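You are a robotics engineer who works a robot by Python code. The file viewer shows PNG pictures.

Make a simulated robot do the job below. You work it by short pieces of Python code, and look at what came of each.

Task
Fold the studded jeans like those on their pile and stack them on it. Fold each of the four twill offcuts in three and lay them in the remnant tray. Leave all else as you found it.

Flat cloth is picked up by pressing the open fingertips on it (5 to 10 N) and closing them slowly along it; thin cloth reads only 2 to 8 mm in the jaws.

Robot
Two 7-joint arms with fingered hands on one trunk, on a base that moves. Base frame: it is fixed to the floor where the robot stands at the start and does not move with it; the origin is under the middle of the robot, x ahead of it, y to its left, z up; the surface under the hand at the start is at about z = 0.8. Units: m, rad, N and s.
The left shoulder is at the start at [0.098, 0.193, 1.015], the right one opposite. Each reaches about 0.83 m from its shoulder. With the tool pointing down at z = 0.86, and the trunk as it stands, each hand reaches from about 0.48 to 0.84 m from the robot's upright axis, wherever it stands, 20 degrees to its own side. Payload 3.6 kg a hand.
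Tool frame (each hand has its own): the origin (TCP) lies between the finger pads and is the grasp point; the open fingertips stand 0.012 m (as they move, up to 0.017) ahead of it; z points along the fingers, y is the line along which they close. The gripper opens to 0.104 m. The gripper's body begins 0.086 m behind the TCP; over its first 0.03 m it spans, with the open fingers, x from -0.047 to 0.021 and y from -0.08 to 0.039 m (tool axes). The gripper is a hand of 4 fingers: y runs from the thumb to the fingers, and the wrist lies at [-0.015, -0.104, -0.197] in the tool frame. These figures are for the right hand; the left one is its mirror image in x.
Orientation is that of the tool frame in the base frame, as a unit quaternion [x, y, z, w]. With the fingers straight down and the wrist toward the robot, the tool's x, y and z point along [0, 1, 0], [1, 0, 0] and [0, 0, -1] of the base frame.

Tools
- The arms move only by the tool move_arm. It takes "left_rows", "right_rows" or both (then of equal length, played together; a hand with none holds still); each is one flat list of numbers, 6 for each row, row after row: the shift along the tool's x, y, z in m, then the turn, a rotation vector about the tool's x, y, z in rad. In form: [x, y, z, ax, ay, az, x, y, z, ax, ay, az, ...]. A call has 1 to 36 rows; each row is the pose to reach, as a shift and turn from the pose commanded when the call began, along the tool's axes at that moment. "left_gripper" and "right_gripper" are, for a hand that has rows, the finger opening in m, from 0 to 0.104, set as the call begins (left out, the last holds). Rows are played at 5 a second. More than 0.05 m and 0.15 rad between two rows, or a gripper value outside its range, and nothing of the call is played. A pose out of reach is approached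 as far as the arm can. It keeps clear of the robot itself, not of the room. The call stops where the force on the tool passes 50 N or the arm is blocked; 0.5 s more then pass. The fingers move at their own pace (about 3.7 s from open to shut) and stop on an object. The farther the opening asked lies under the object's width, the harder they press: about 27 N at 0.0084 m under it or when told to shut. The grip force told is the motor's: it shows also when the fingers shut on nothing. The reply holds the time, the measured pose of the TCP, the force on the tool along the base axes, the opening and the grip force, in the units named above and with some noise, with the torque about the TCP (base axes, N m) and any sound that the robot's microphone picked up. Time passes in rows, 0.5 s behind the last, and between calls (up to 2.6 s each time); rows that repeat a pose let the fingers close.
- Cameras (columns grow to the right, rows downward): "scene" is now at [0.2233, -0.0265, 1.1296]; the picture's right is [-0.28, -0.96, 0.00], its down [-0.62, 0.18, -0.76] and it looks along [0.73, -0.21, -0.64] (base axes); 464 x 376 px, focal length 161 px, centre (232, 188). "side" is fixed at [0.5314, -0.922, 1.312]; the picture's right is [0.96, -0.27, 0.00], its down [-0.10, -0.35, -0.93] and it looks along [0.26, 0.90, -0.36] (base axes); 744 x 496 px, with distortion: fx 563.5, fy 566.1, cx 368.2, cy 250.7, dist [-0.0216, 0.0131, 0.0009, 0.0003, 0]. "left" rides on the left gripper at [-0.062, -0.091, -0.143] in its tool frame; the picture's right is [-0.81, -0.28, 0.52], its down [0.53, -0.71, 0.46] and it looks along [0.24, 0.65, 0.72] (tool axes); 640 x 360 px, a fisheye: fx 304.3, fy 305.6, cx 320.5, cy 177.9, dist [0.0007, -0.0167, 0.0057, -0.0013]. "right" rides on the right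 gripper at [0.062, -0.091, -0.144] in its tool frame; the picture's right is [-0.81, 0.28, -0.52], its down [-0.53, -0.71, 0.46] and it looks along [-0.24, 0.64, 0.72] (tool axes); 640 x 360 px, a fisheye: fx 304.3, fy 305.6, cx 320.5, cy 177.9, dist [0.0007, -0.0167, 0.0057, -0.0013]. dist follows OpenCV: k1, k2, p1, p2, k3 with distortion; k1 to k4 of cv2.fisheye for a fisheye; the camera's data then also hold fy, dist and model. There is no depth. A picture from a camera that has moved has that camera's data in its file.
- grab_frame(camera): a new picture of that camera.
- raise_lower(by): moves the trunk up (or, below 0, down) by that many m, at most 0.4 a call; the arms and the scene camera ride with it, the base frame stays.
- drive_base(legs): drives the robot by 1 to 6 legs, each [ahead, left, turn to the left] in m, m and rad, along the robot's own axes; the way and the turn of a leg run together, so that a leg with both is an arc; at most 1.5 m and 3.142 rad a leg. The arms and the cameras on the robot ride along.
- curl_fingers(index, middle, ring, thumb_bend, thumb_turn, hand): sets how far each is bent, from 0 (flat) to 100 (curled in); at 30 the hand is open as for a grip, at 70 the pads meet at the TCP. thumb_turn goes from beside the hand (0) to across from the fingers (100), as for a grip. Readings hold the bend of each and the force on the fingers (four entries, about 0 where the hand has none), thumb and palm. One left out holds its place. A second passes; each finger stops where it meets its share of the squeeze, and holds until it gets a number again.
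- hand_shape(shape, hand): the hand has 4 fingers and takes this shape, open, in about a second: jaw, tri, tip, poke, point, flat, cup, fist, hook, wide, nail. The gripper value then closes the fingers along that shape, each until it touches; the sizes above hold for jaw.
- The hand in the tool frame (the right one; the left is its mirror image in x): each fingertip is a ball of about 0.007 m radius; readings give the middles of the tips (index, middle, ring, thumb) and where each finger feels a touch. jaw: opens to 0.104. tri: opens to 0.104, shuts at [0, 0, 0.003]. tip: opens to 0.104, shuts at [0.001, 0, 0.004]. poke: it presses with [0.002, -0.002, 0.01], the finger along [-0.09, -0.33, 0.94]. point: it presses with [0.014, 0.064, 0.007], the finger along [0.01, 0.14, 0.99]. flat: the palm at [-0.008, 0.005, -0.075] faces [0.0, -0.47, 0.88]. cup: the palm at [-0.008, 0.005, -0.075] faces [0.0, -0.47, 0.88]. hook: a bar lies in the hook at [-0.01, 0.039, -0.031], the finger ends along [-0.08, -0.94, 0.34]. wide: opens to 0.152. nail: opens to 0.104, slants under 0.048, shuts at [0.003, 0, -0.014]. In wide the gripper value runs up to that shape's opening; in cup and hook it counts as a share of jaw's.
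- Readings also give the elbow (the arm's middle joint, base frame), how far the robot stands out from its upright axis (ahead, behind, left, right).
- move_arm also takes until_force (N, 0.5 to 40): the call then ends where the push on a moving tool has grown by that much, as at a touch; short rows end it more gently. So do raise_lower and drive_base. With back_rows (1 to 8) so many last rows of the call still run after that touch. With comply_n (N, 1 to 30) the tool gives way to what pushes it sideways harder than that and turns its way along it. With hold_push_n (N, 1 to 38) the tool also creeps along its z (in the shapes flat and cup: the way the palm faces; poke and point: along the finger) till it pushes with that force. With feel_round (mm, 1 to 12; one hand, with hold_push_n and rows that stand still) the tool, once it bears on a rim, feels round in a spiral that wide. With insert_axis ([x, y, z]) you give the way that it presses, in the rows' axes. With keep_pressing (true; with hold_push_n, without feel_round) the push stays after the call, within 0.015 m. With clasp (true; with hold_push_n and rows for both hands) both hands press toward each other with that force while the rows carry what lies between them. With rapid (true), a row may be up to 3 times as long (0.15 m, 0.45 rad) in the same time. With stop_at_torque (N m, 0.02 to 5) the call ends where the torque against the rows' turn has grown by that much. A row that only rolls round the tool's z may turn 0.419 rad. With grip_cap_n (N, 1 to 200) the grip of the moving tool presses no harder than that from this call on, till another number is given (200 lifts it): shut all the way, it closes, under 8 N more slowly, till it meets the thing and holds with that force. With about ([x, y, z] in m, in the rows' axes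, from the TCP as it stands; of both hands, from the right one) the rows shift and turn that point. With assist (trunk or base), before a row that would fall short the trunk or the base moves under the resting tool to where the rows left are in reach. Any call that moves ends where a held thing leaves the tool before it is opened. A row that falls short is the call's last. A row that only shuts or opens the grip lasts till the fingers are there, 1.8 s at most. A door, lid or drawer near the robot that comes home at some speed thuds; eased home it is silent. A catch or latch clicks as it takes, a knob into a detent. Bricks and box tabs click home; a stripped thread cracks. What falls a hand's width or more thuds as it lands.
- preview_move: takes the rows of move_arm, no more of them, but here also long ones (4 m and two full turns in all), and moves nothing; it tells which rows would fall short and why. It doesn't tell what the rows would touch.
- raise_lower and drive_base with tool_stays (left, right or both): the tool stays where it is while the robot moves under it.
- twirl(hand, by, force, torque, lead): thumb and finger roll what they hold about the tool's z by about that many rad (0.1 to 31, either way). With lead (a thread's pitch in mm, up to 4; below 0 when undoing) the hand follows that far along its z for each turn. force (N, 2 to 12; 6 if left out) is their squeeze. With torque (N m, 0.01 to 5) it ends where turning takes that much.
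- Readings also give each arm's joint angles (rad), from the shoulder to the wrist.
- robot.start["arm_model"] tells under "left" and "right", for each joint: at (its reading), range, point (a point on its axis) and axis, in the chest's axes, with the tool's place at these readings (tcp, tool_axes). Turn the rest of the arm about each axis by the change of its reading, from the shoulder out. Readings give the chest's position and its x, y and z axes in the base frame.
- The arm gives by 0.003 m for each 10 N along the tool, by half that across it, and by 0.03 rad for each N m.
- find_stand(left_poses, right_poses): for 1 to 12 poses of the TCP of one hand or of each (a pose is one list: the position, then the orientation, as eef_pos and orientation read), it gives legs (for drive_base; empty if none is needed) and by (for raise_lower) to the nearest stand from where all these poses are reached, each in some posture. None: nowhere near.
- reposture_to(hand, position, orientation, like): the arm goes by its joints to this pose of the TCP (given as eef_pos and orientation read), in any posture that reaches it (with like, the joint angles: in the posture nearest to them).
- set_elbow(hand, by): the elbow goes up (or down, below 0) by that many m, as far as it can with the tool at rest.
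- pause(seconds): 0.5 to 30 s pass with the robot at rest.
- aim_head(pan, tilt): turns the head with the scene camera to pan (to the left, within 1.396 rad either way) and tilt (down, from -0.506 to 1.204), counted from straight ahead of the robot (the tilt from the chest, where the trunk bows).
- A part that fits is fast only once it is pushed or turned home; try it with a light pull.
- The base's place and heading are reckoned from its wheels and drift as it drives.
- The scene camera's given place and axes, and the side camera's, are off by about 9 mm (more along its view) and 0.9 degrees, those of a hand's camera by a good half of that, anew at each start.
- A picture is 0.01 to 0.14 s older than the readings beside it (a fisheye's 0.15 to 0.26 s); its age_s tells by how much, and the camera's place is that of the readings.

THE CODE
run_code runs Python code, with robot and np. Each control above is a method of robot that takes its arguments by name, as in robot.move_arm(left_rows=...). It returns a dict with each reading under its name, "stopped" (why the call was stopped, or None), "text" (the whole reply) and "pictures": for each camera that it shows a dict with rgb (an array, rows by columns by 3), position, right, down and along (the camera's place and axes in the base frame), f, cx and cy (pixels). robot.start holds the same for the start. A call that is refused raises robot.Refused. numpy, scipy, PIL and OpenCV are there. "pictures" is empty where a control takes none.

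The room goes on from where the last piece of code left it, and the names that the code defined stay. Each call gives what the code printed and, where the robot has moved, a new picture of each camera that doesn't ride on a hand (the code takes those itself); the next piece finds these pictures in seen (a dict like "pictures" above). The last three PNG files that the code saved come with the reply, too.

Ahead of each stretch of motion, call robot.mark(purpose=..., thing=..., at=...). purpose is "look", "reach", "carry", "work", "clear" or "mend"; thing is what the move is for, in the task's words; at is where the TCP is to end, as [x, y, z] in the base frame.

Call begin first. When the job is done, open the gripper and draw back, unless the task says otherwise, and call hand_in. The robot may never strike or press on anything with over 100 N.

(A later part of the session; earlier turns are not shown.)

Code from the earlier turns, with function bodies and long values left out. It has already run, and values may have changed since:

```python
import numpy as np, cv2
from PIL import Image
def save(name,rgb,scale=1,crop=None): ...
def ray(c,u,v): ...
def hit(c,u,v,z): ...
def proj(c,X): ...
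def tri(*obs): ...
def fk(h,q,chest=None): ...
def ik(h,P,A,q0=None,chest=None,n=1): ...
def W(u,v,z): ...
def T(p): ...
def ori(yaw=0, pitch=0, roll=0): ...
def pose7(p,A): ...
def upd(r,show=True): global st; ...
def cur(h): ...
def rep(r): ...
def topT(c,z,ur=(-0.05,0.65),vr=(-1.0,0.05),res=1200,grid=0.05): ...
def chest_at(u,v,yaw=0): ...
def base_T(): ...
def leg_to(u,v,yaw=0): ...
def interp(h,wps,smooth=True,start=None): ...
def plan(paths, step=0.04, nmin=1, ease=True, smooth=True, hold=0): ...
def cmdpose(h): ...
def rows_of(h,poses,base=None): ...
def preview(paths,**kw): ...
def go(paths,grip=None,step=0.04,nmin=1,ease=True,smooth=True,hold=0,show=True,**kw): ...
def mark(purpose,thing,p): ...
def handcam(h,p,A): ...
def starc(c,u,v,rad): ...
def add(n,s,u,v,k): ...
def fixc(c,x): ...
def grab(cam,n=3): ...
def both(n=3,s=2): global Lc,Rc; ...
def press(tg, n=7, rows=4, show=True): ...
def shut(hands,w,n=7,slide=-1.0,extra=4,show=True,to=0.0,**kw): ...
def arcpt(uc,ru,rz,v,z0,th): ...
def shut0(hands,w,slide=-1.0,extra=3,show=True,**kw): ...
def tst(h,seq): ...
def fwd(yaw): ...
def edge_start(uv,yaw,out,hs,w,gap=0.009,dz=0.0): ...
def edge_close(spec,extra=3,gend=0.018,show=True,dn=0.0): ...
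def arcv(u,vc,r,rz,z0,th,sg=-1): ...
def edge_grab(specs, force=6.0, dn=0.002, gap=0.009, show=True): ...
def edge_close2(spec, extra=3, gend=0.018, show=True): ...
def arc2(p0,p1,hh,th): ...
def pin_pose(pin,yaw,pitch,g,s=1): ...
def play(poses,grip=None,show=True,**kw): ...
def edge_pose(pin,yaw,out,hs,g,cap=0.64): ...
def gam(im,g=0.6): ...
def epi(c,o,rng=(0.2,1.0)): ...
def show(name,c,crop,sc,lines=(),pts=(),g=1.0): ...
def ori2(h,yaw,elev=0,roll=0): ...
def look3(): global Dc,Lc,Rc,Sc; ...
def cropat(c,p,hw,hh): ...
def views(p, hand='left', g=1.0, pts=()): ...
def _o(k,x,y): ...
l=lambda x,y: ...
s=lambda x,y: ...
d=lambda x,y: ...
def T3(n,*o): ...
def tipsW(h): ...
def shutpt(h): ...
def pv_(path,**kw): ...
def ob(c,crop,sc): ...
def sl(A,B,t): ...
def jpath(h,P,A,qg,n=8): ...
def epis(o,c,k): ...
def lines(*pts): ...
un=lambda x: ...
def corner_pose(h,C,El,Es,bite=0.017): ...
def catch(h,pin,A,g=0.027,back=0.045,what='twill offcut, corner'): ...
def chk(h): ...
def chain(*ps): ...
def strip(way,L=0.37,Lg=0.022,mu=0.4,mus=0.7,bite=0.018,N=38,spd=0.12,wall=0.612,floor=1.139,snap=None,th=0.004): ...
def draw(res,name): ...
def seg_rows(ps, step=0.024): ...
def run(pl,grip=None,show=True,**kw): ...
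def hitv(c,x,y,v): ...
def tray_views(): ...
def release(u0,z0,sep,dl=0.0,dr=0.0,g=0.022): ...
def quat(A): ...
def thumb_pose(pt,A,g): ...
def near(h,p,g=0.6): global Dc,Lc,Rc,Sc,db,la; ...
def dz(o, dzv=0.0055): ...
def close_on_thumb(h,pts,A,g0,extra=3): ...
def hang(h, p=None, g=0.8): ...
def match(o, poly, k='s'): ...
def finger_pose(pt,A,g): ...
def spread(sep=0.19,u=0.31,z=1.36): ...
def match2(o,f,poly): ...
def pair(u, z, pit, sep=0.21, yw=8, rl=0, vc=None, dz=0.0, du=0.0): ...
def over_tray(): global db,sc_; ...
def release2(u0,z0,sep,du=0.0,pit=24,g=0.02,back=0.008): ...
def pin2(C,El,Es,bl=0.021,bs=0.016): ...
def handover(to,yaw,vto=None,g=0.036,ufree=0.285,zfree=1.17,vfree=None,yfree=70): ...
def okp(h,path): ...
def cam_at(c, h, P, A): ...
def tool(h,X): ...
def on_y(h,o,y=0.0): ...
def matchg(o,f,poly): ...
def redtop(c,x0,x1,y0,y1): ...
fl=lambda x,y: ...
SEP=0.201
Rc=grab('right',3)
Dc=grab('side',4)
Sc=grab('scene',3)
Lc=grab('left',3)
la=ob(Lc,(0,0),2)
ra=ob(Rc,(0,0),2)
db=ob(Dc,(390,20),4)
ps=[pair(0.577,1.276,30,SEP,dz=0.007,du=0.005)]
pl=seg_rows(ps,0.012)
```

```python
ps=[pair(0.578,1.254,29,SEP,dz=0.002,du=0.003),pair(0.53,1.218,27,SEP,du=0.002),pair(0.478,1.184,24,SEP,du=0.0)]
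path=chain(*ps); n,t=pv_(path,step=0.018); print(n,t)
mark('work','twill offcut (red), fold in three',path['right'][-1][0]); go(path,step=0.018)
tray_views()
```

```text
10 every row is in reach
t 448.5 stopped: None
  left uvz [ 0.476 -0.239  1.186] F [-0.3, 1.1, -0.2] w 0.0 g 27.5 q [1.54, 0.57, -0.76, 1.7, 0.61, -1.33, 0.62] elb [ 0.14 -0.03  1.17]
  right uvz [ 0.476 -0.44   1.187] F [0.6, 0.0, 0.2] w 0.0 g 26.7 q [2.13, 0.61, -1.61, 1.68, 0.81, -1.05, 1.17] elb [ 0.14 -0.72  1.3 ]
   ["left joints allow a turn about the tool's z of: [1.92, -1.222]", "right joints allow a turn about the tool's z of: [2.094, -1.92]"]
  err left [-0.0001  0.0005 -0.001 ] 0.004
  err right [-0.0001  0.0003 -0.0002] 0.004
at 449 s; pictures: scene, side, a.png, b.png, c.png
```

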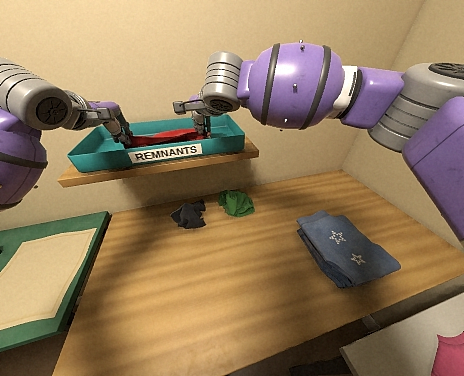

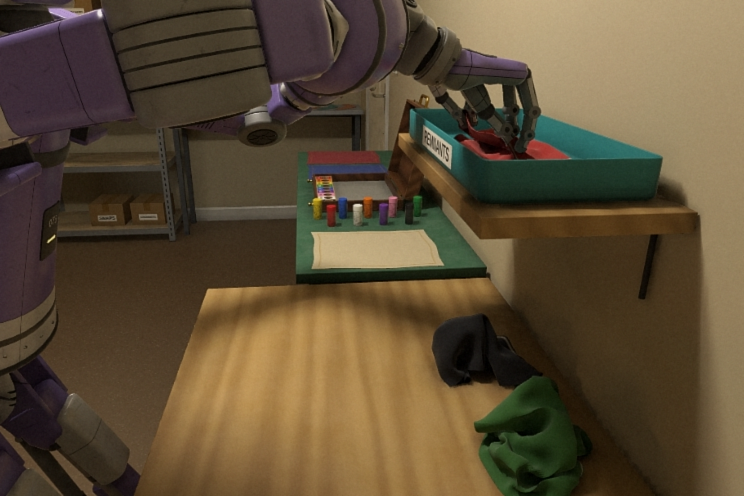

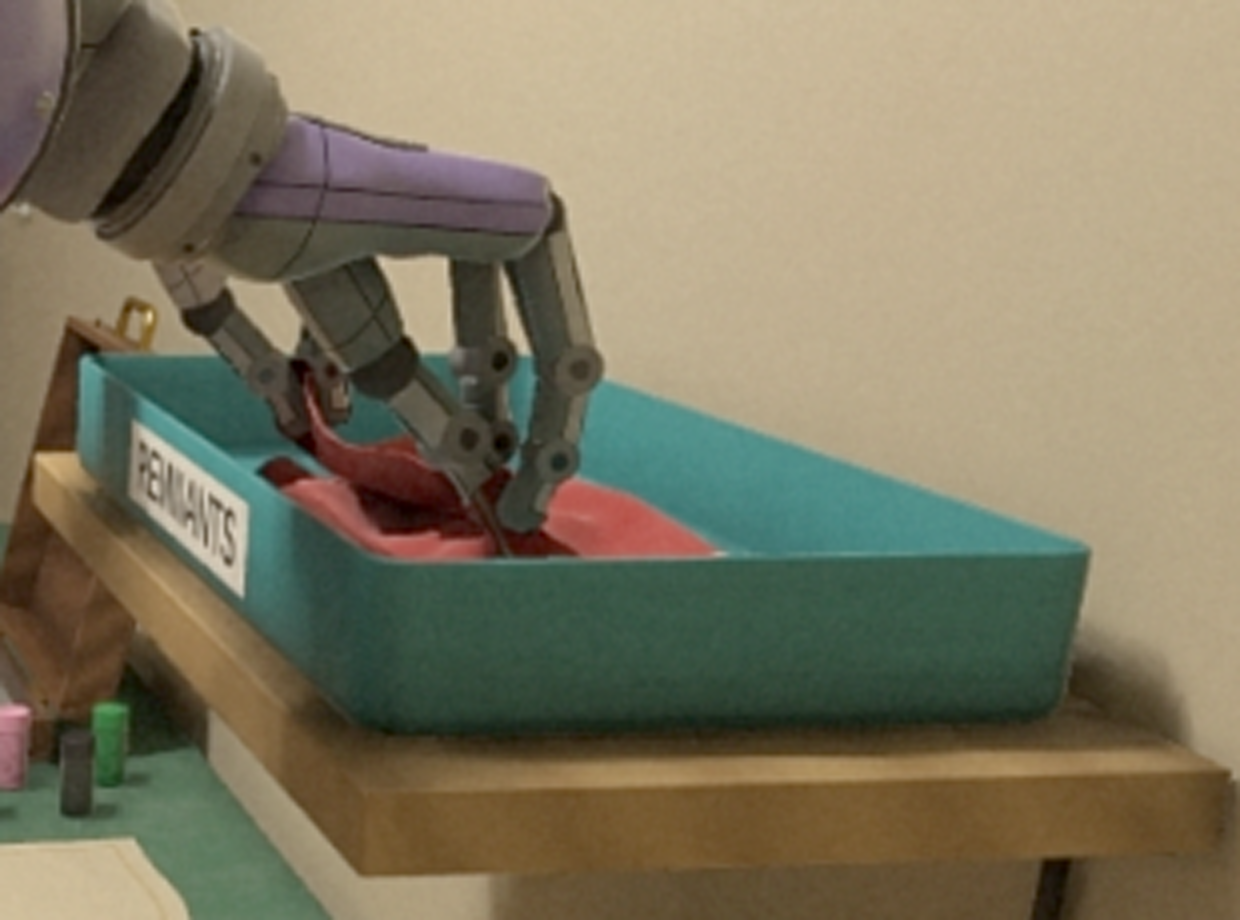

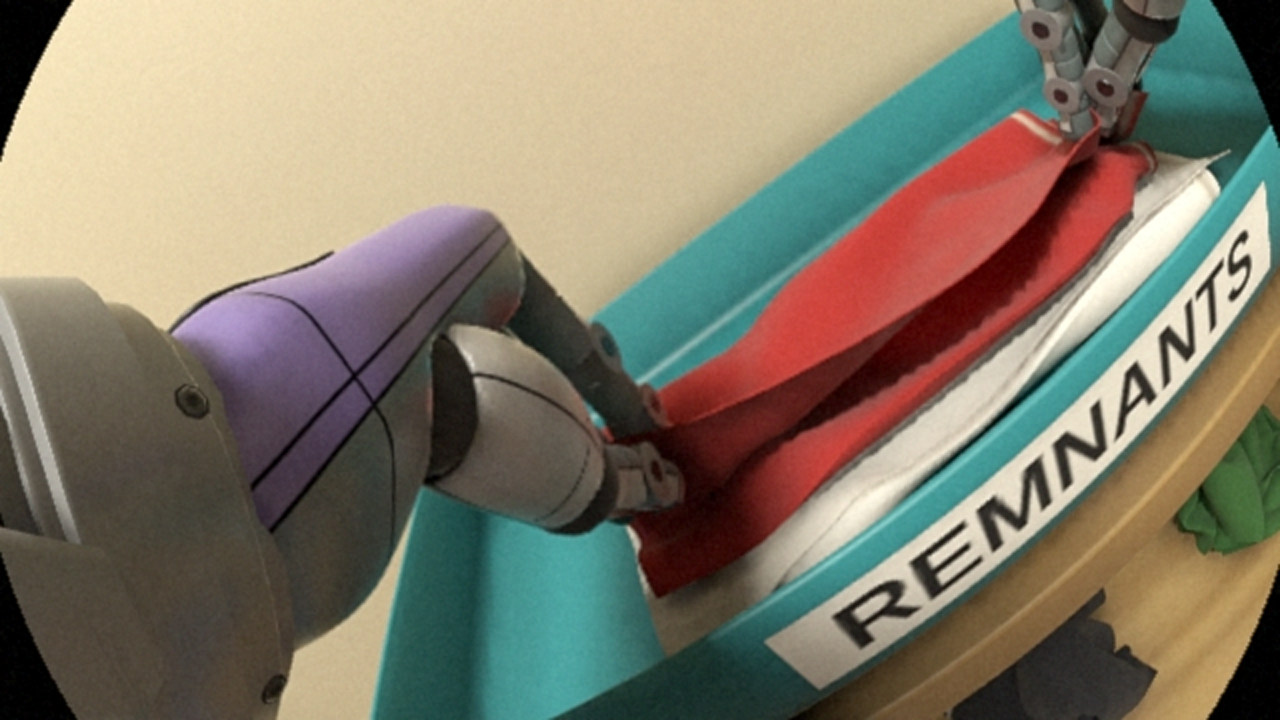

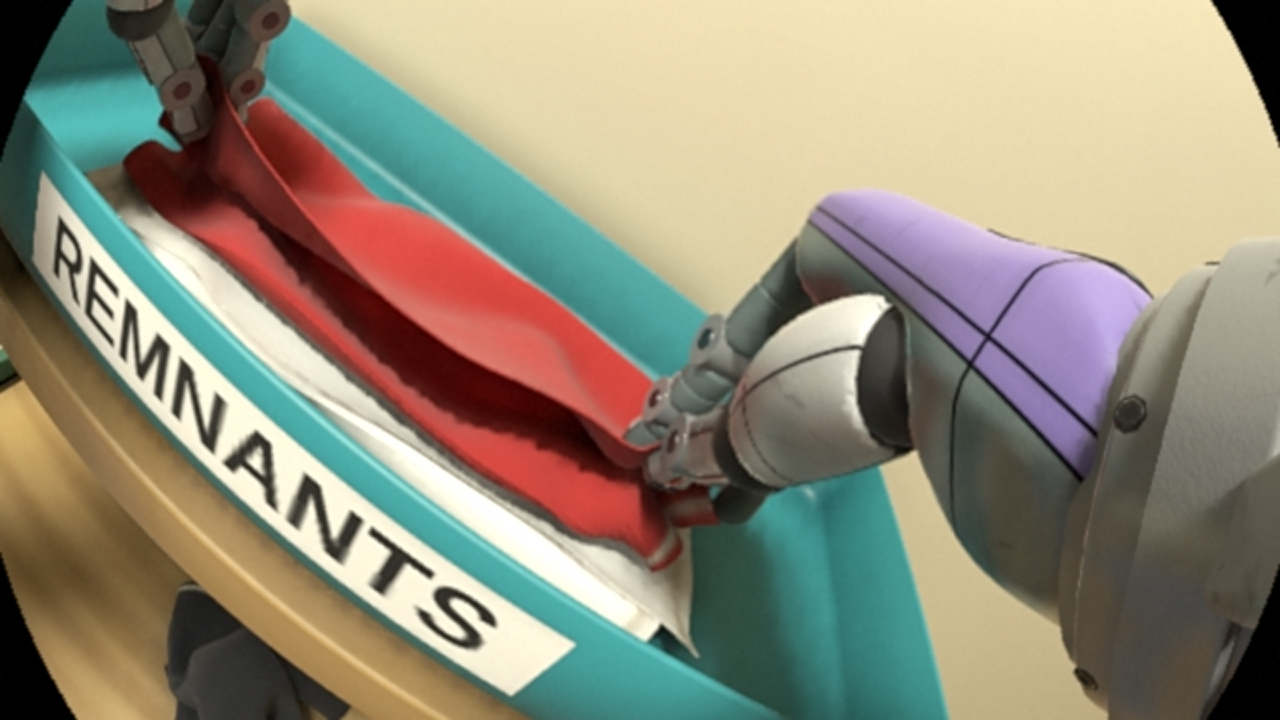

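```python
Rc=grab('right',3); Dc=grab('side',4); Sc=grab('scene',3); Lc=grab('left',3)
la=ob(Lc,(0,0),2); ra=ob(Rc,(0,0),2); db=ob(Dc,(390,20),4)
print('near fold',[T(hit(*o,1.156)).round(3) for o in [la(658,596),la(740,555),la(860,455),la(1000,335),la(1130,218),ra(125,165),ra(220,255),ra(420,425),ra(570,525),ra(655,572)]])
print('far fold',[T(hit(*o,1.163)).round(3) for o in [la(680,380),la(740,342),la(810,260),la(900,190),la(1022,110),ra(268,100),ra(380,197),ra(430,215),ra(550,295),ra(640,370)]])
print('top edge'); 
for q in [(760,395),(860,350),(950,290),(1030,222)]: matchg(la(*q),ra,[(235,120),(290,200),(350,275),(440,340),(560,402),(640,450)])
print('white near',[T(hit(*o,1.147)).round(3) for o in [la(1228,152),la(1215,190),ra(697,657),ra(650,640),ra(90,172)]])
```

```text
near fold [array([ 0.458, -0.22 ,  1.156]), array([ 0.454, -0.249,  1.156]), array([ 0.46 , -0.294,  1.156]), array([ 0.462, -0.352,  1.156]), array([ 0.46 , -0.42 ,  1.156]), array([ 0.463, -0.222,  1.156]), array([ 0.465, -0.284,  1.156]), array([ 0.464, -0.374,  1.156]), array([ 0.468, -0.429,  1.156]), array([ 0.471, -0.461,  1.156])]
far fold [array([ 0.55 , -0.257,  1.163]), array([ 0.545, -0.286,  1.163]), array([ 0.567, -0.333,  1.163]), array([ 0.568, -0.388,  1.163]), array([ 0.557, -0.466,  1.163]), array([ 0.563, -0.201,  1.163]), array([ 0.555, -0.29 ,  1.163]), array([ 0.571, -0.31 ,  1.163]), array([ 0.579, -0.376,  1.163]), array([ 0.573, -0.429,  1.163])]
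top edge
[ 0.503 -0.28   1.165] 0.0 [292. 203.]
[ 0.5   -0.318  1.158] 0.0007 [350. 275.]
[ 0.455 -0.338  1.189] 0.0011 [350. 275.]
[ 0.426 -0.35   1.21 ] 0.0004 [348. 272.]
white near [array([ 0.453, -0.489,  1.147]), array([ 0.446, -0.462,  1.147]), array([ 0.456, -0.488,  1.147]), array([ 0.452, -0.469,  1.147]), array([ 0.455, -0.208,  1.147])]
at 452 s; pictures: none, as the robot has not moved
```

```python
pp=lambda u,z,p_,sp: pair(u,z,p_,sp)
mark('work','twill offcut (red), fold in three',pp(0.474,1.176,24,SEP)['right'][0])
run(chain(pp(0.476,1.18,24,SEP+0.001),pp(0.474,1.176,24,SEP+0.002)),show=False)
mark('clear','twill offcut (red)',pp(0.47,1.183,22,SEP+0.04)['right'][0])
u0,z0=0.474,1.176
run(chain(*[pp(u0,z0+0.002*min(i,2),24,SEP+0.002+0.001*i) for i in range(4)],pp(u0-0.002,z0+0.005,23,SEP+0.016),pp(u0-0.004,z0+0.007,22,SEP+0.030),pp(u0-0.006,z0+0.008,22,SEP+0.042)),grip={'left':0.022,'right':0.022})
tray_views()
```

```text
t 455.1 stopped: None
  left uvz [ 0.466 -0.219  1.187] F [-0.4, 1.2, -0.1] w 0.023 g 0.0 q [1.53, 0.62, -0.74, 1.74, 0.65, -1.36, 0.6] elb [ 0.13 -0.01  1.17]
  right uvz [ 0.466 -0.461  1.187] F [-0.2, 0.5, -0.2] w 0.024 g 0.0 q [2.15, 0.67, -1.62, 1.71, 0.87, -1.05, 1.13] elb [ 0.13 -0.73  1.31]
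   ["left joints allow a turn about the tool's z of: [1.92, -2.443]", "right joints allow a turn about the tool's z of: [2.094, -1.92]"]
at 455 s; pictures: scene, side, a.png, b.png, c.png
```

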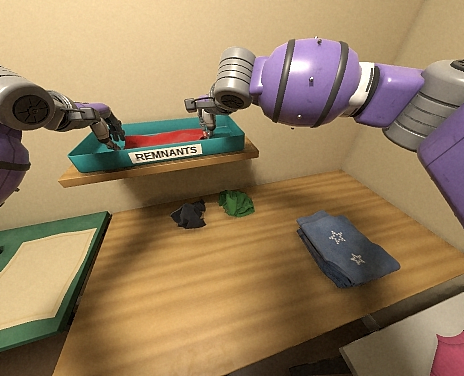

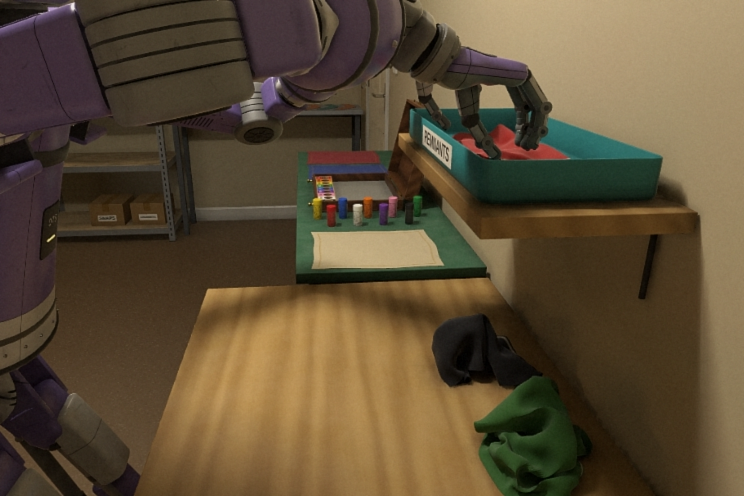

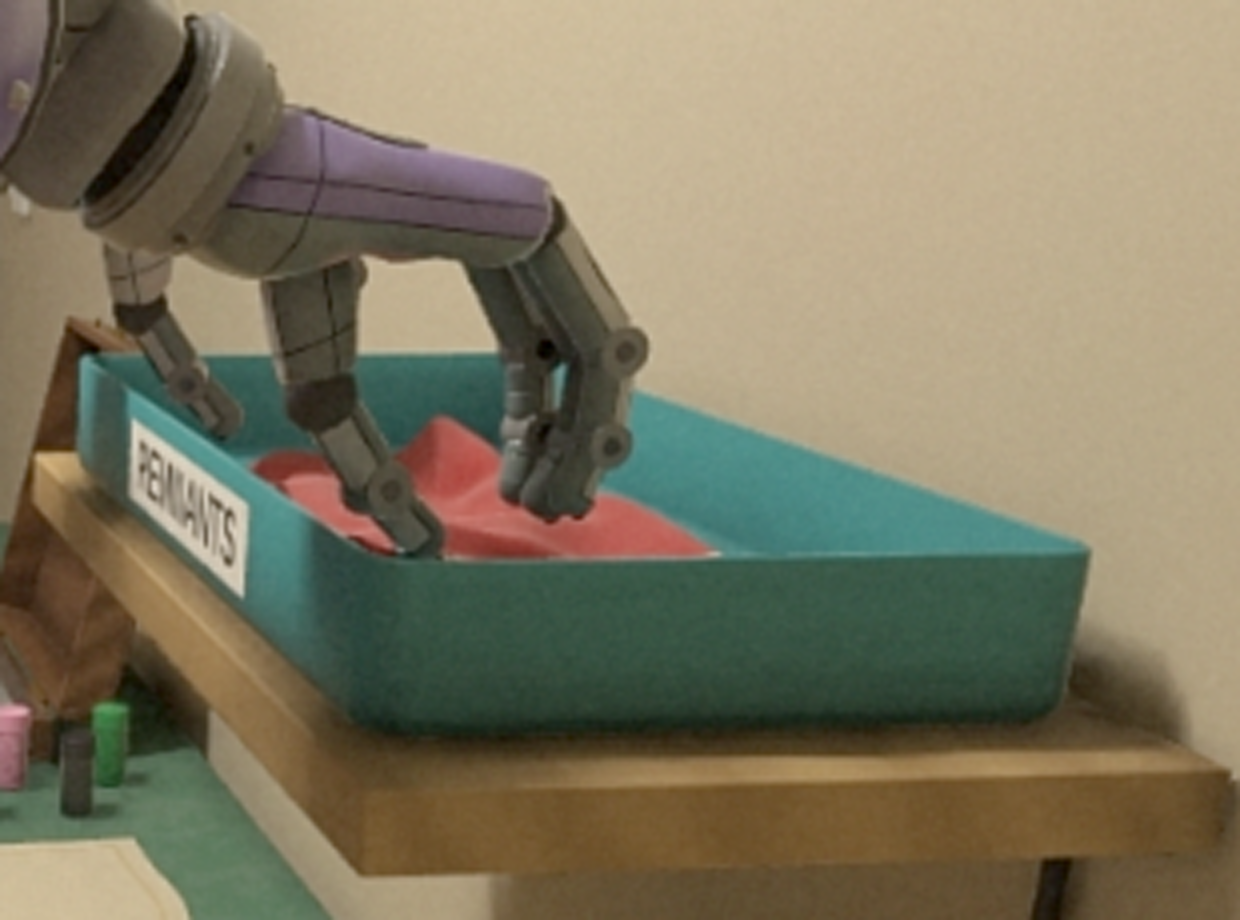

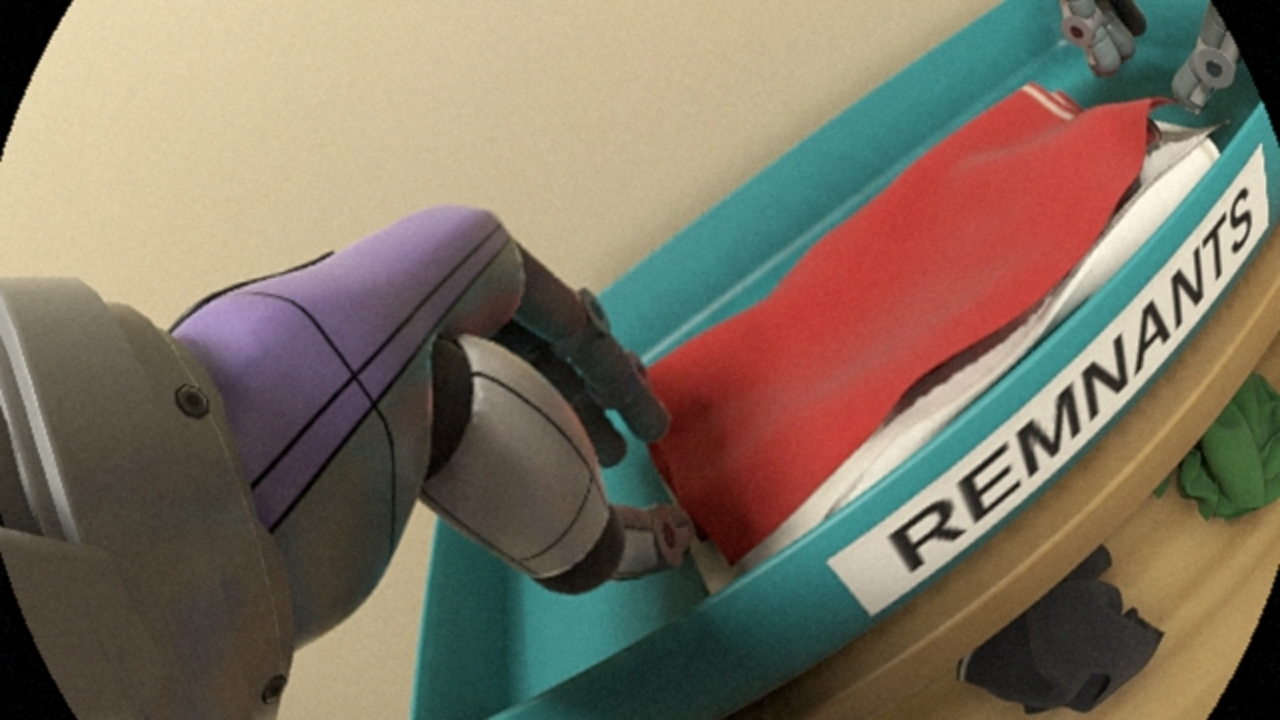

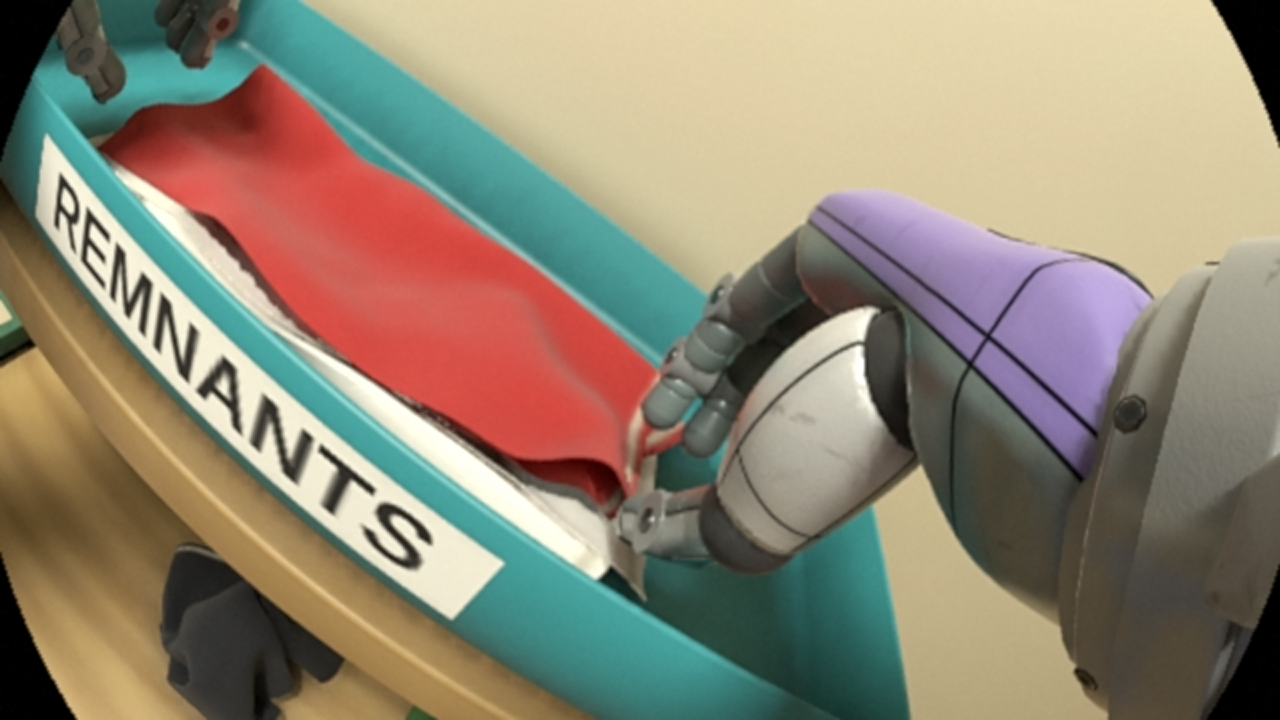

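```python
path=chain(pair(0.468,1.192,22,SEP+0.062),pair(0.466,1.215,22,SEP+0.07),pair(0.455,1.24,24,SEP+0.07),pair(0.43,1.255,26,SEP+0.07))
mark('clear','twill offcut (red)',path['right'][-1][0]); go(path,step=0.018)
tray_views()
```

```text
t 456.9 stopped: None
  left uvz [ 0.429 -0.204  1.259] F [-0.5, 1.4, -0.3] w 0.023 g 0.0 q [1.62, 0.69, -0.67, 1.86, 0.75, -1.46, 0.63] elb [0.12 0.01 1.2 ]
  right uvz [ 0.429 -0.476  1.258] F [0.5, 0.4, -0.2] w 0.024 g 0.2 q [2.27, 0.77, -1.57, 1.86, 0.94, -1.14, 1.13] elb [ 0.1  -0.76  1.33]
   ["left joints allow a turn about the tool's z of: [2.269, -2.793]", "right joints allow a turn about the tool's z of: [2.618, -2.443]"]
  err left [0.0002 0.0006 0.0007] 0.005
  err right [ 0.0004 -0.0003 -0.0002] 0.006
at 457 s; pictures: scene, side, a.png, b.png, c.png
```

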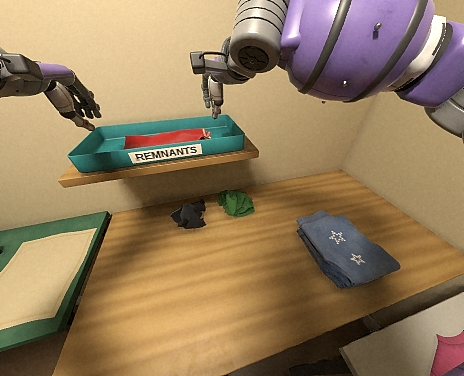

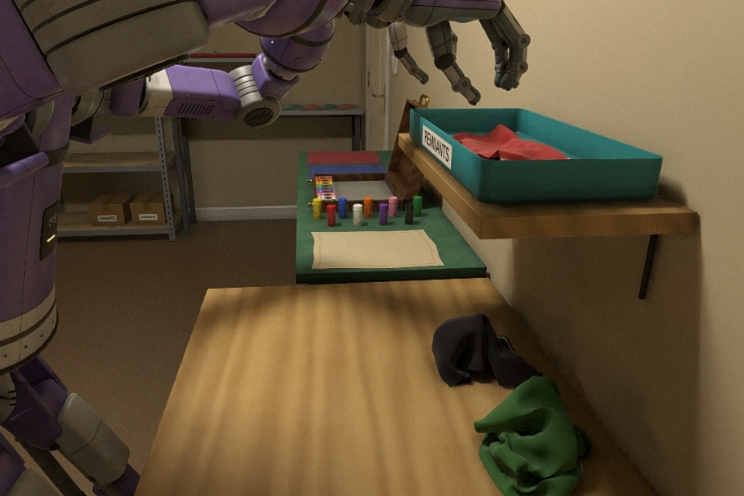

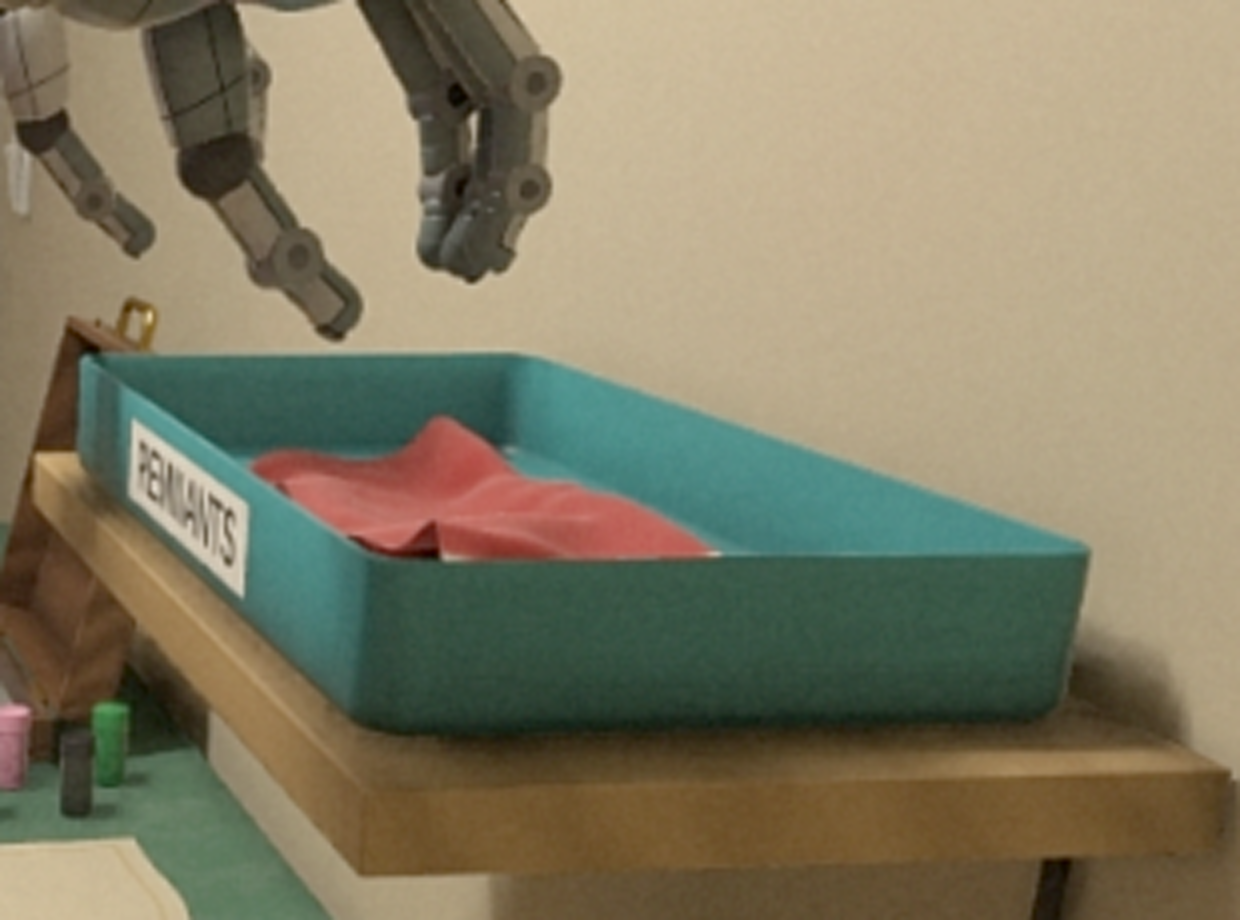

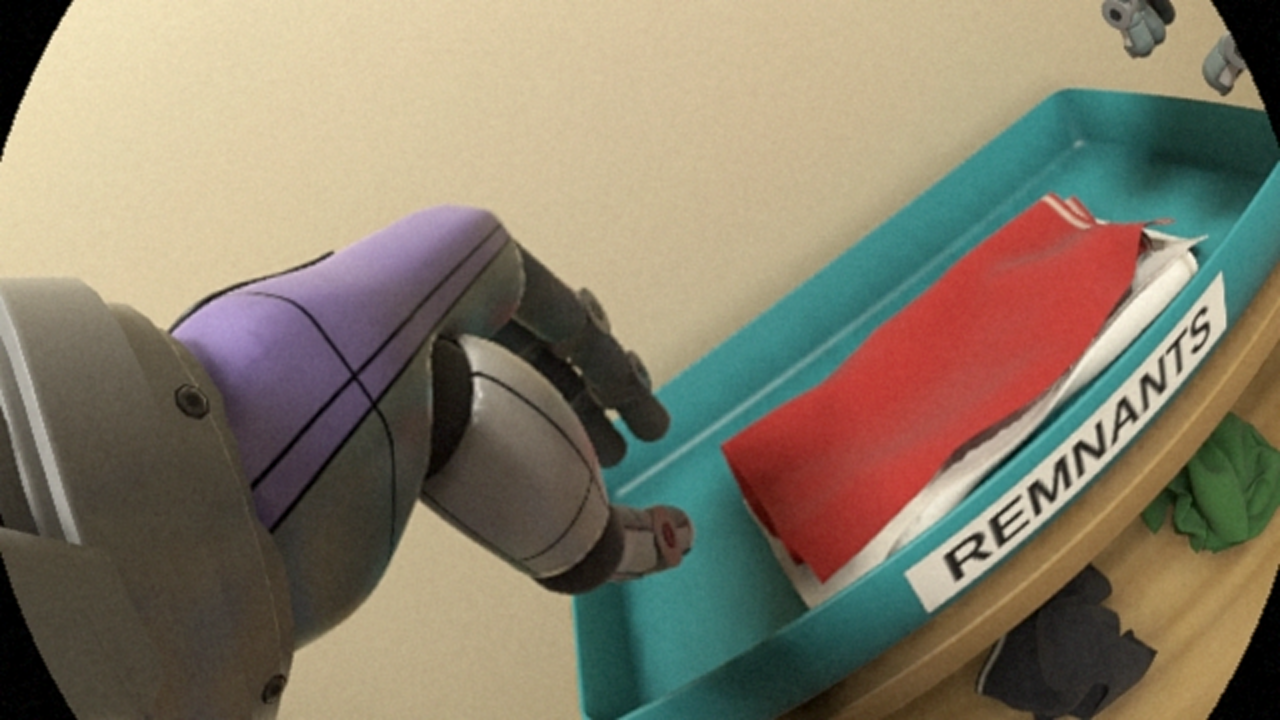

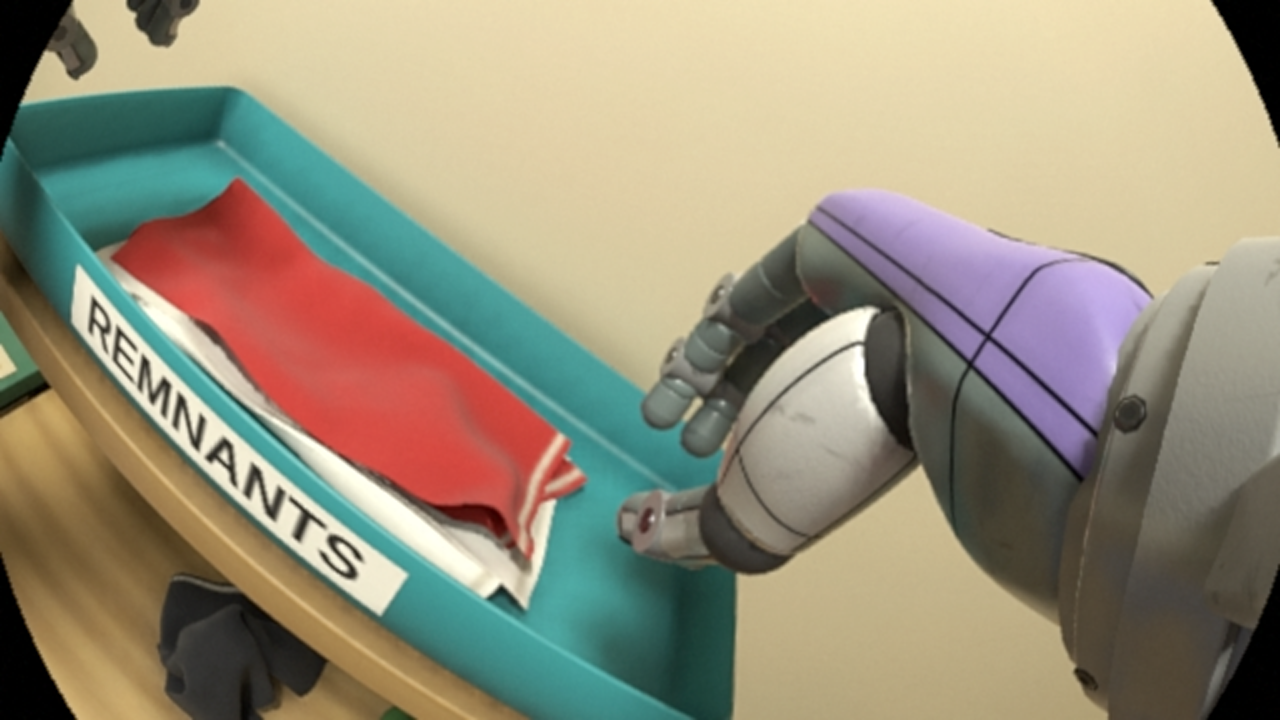

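```python
Rc=grab('right',6); Dc=grab('side',6); Sc=grab('scene',4); Lc=grab('left',6)
la=ob(Lc,(0,0),2); ra=ob(Rc,(0,0),2)
T3('far left',la(722,447),ra(238,180)); T3('near left',la(822,582),ra(113,258)); T3('far right',la(1050,193),ra(566,437)); T3('near right',la(1172,222),ra(528,565))
def lift(im,g=0.45): return gam(im,g)
a=cv2.resize(lift(Lc['rgb'])[270:360,475:595],None,fx=6,fy=6,interpolation=cv2.INTER_CUBIC)
b=cv2.resize(lift(Rc['rgb'])[270:360,60:180],None,fx=6,fy=6,interpolation=cv2.INTER_CUBIC)
Image.fromarray(np.hstack([a,b])).save('a.png')
show('b.png',Dc,(420,300,560,400),9,g=0.4); show('c.png',Sc,(160,180,265,240),12,g=0.45)
```

```text
far left [ 0.545 -0.214  1.172] [0.0011, 0.0011]
near left [ 0.448 -0.223  1.151] [0.0012, 0.0012]
far right [ 0.55  -0.459  1.169] [0.0007, 0.0007]
near right [ 0.463 -0.472  1.162] [0.0011, 0.0011]
at 457 s; pictures: a.png, b.png, c.png
```

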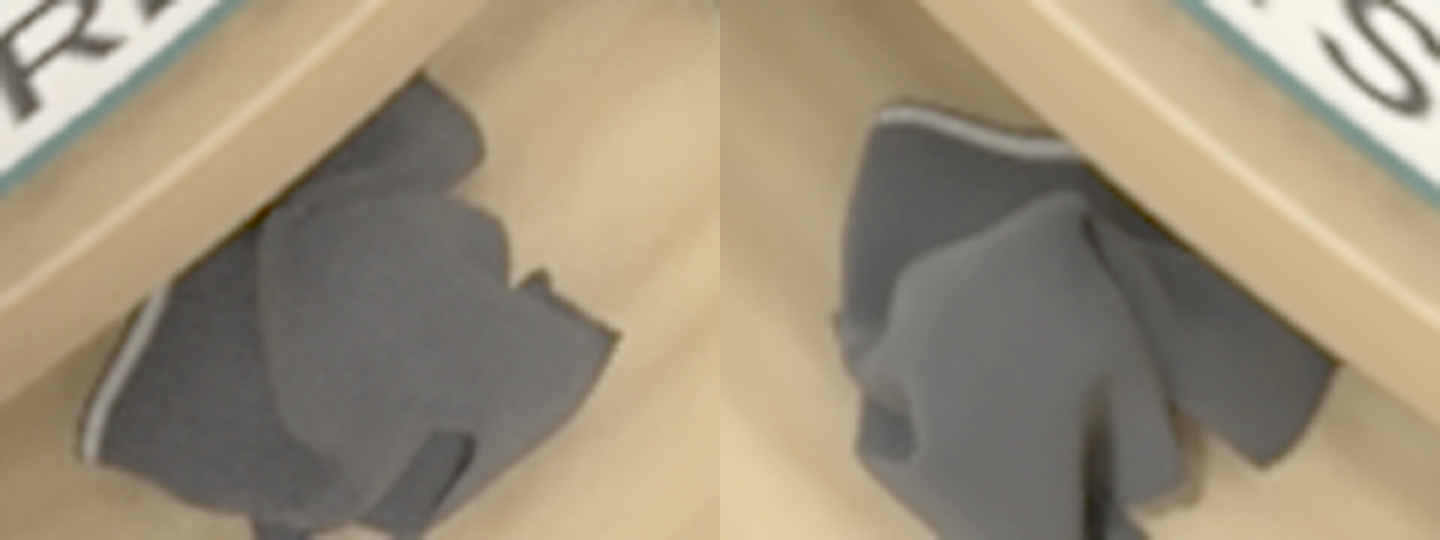

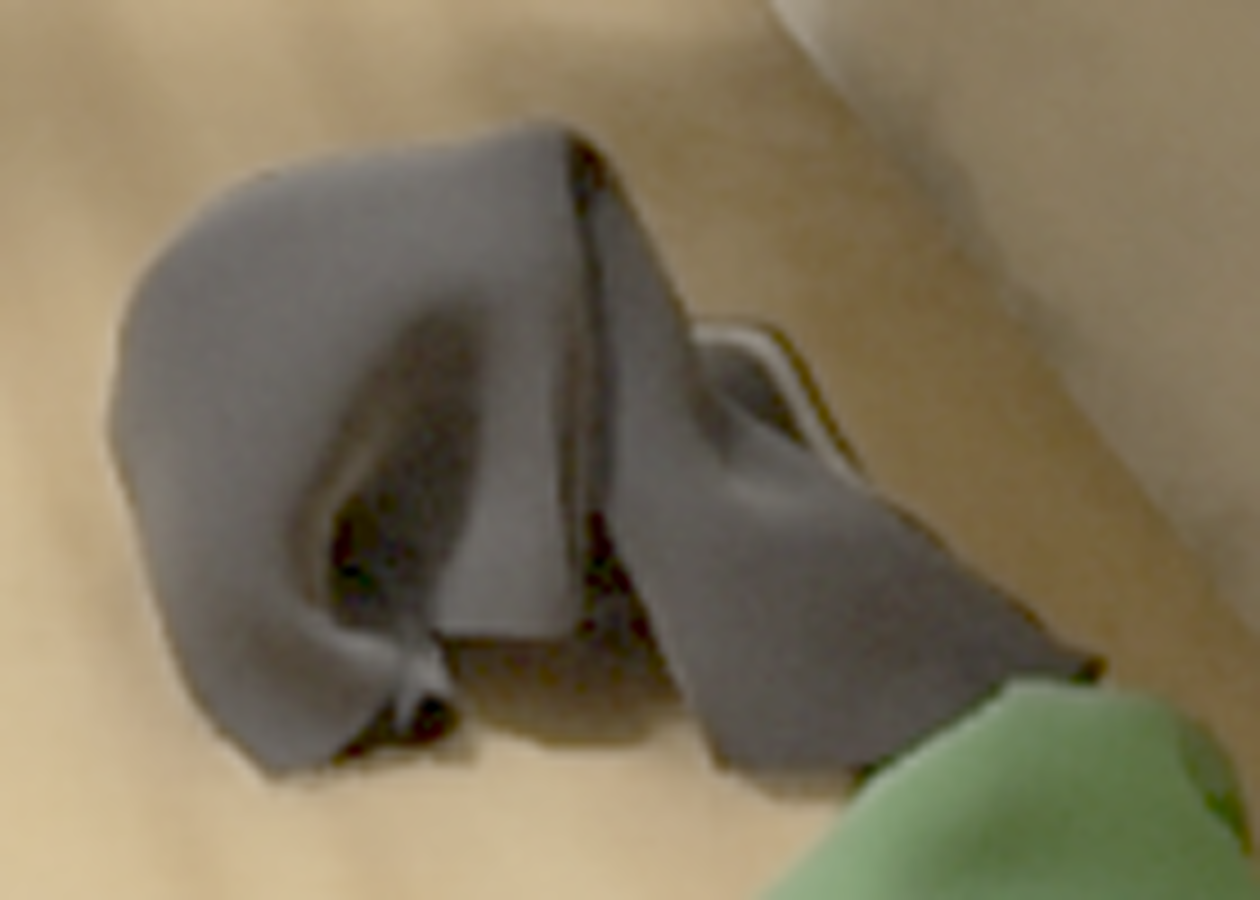

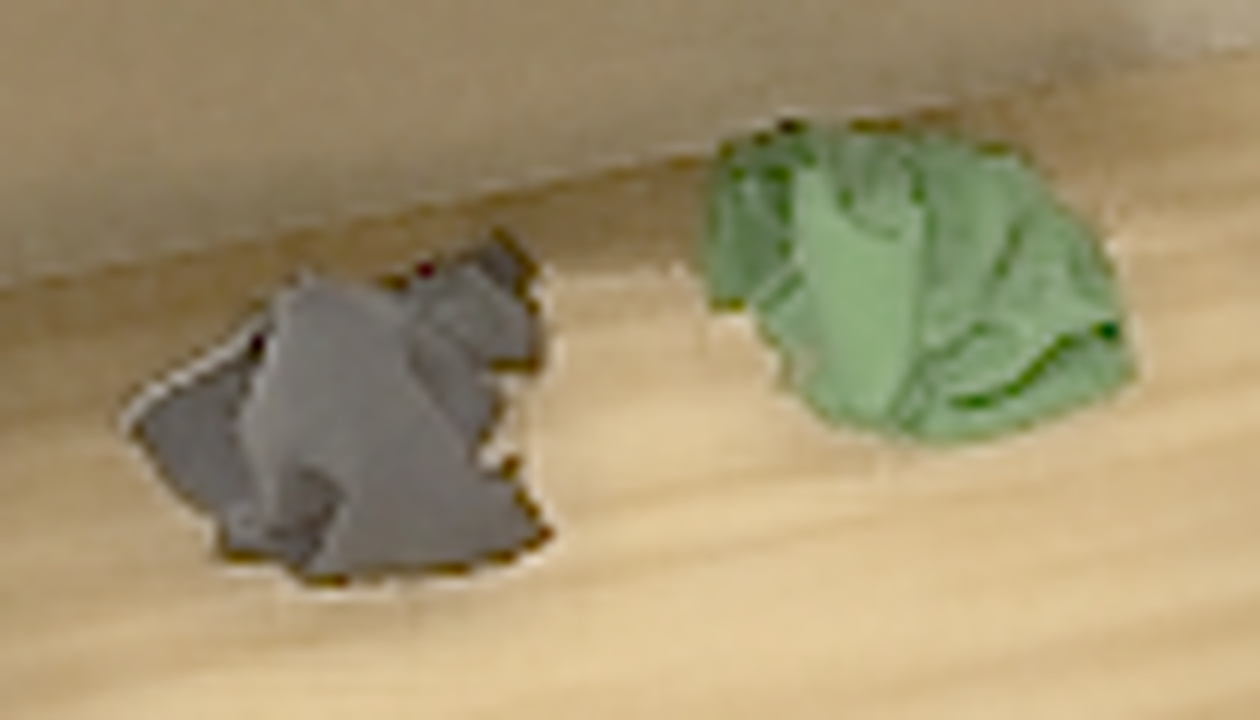

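```python
AR0=cur('right')[1]; AR1=ori(45,32,25)
path={'left':[(W(0.345,-0.225,1.235),ori(-10,26)),(W(0.315,-0.27,1.12),ori(-10,28)),(W(0.345,-0.315,0.995),ori(-9,32)),(W(0.462,-0.338,0.925),ori(-8,32))],
      'right':[(W(0.36,-0.51,1.25),sl(AR0,AR1,0.25)),(W(0.32,-0.55,1.235),sl(AR0,AR1,0.55)),(W(0.305,-0.575,1.215),sl(AR0,AR1,0.8)),(W(0.30,-0.59,1.20),AR1)]}
n,t=pv_(path,step=0.04); print(n,t)
if 'every row' in t:
    mark('reach','twill offcut (black)',W(0.495,-0.342,0.868)); go(path,step=0.04,grip={'left':0.055,'right':0.032})
    near('left',W(0.495,-0.342,0.86),g=0.45)
```

```text
13 every row is in reach
t 460.1 stopped: None
  left uvz [ 0.461 -0.337  0.924] F [-1.3, 1.7, 0.1] w 0.0534 g 0.1 q [1.09, 0.41, -1.08, 1.56, -0.2, -0.89, 1.15] elb [ 0.08 -0.08  1.04]
  right uvz [ 0.3   -0.59   1.201] F [0.5, -0.7, -0.5] w 0.0326 g 0.1 q [1.86, 1.37, -1.36, 1.74, 2.62, -0.89, -0.71] elb [-0.03 -0.86  1.25]
   ["left joints allow a turn about the tool's z of: [2.967, -2.618]", "right joints allow a turn about the tool's z of: [3.84, -1.92]"]
  err left [-0.0007  0.0006 -0.0009] 0.009
  err right [-0.0002 -0.0003  0.0013] 0.003
[array([ 0.491, -0.348,  0.938]), array([ 0.493, -0.331,  0.939]), array([ 0.495, -0.314,  0.942]), array([ 0.434, -0.333,  0.903])]
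at 460 s; pictures: scene, side, a.png, b.png
```

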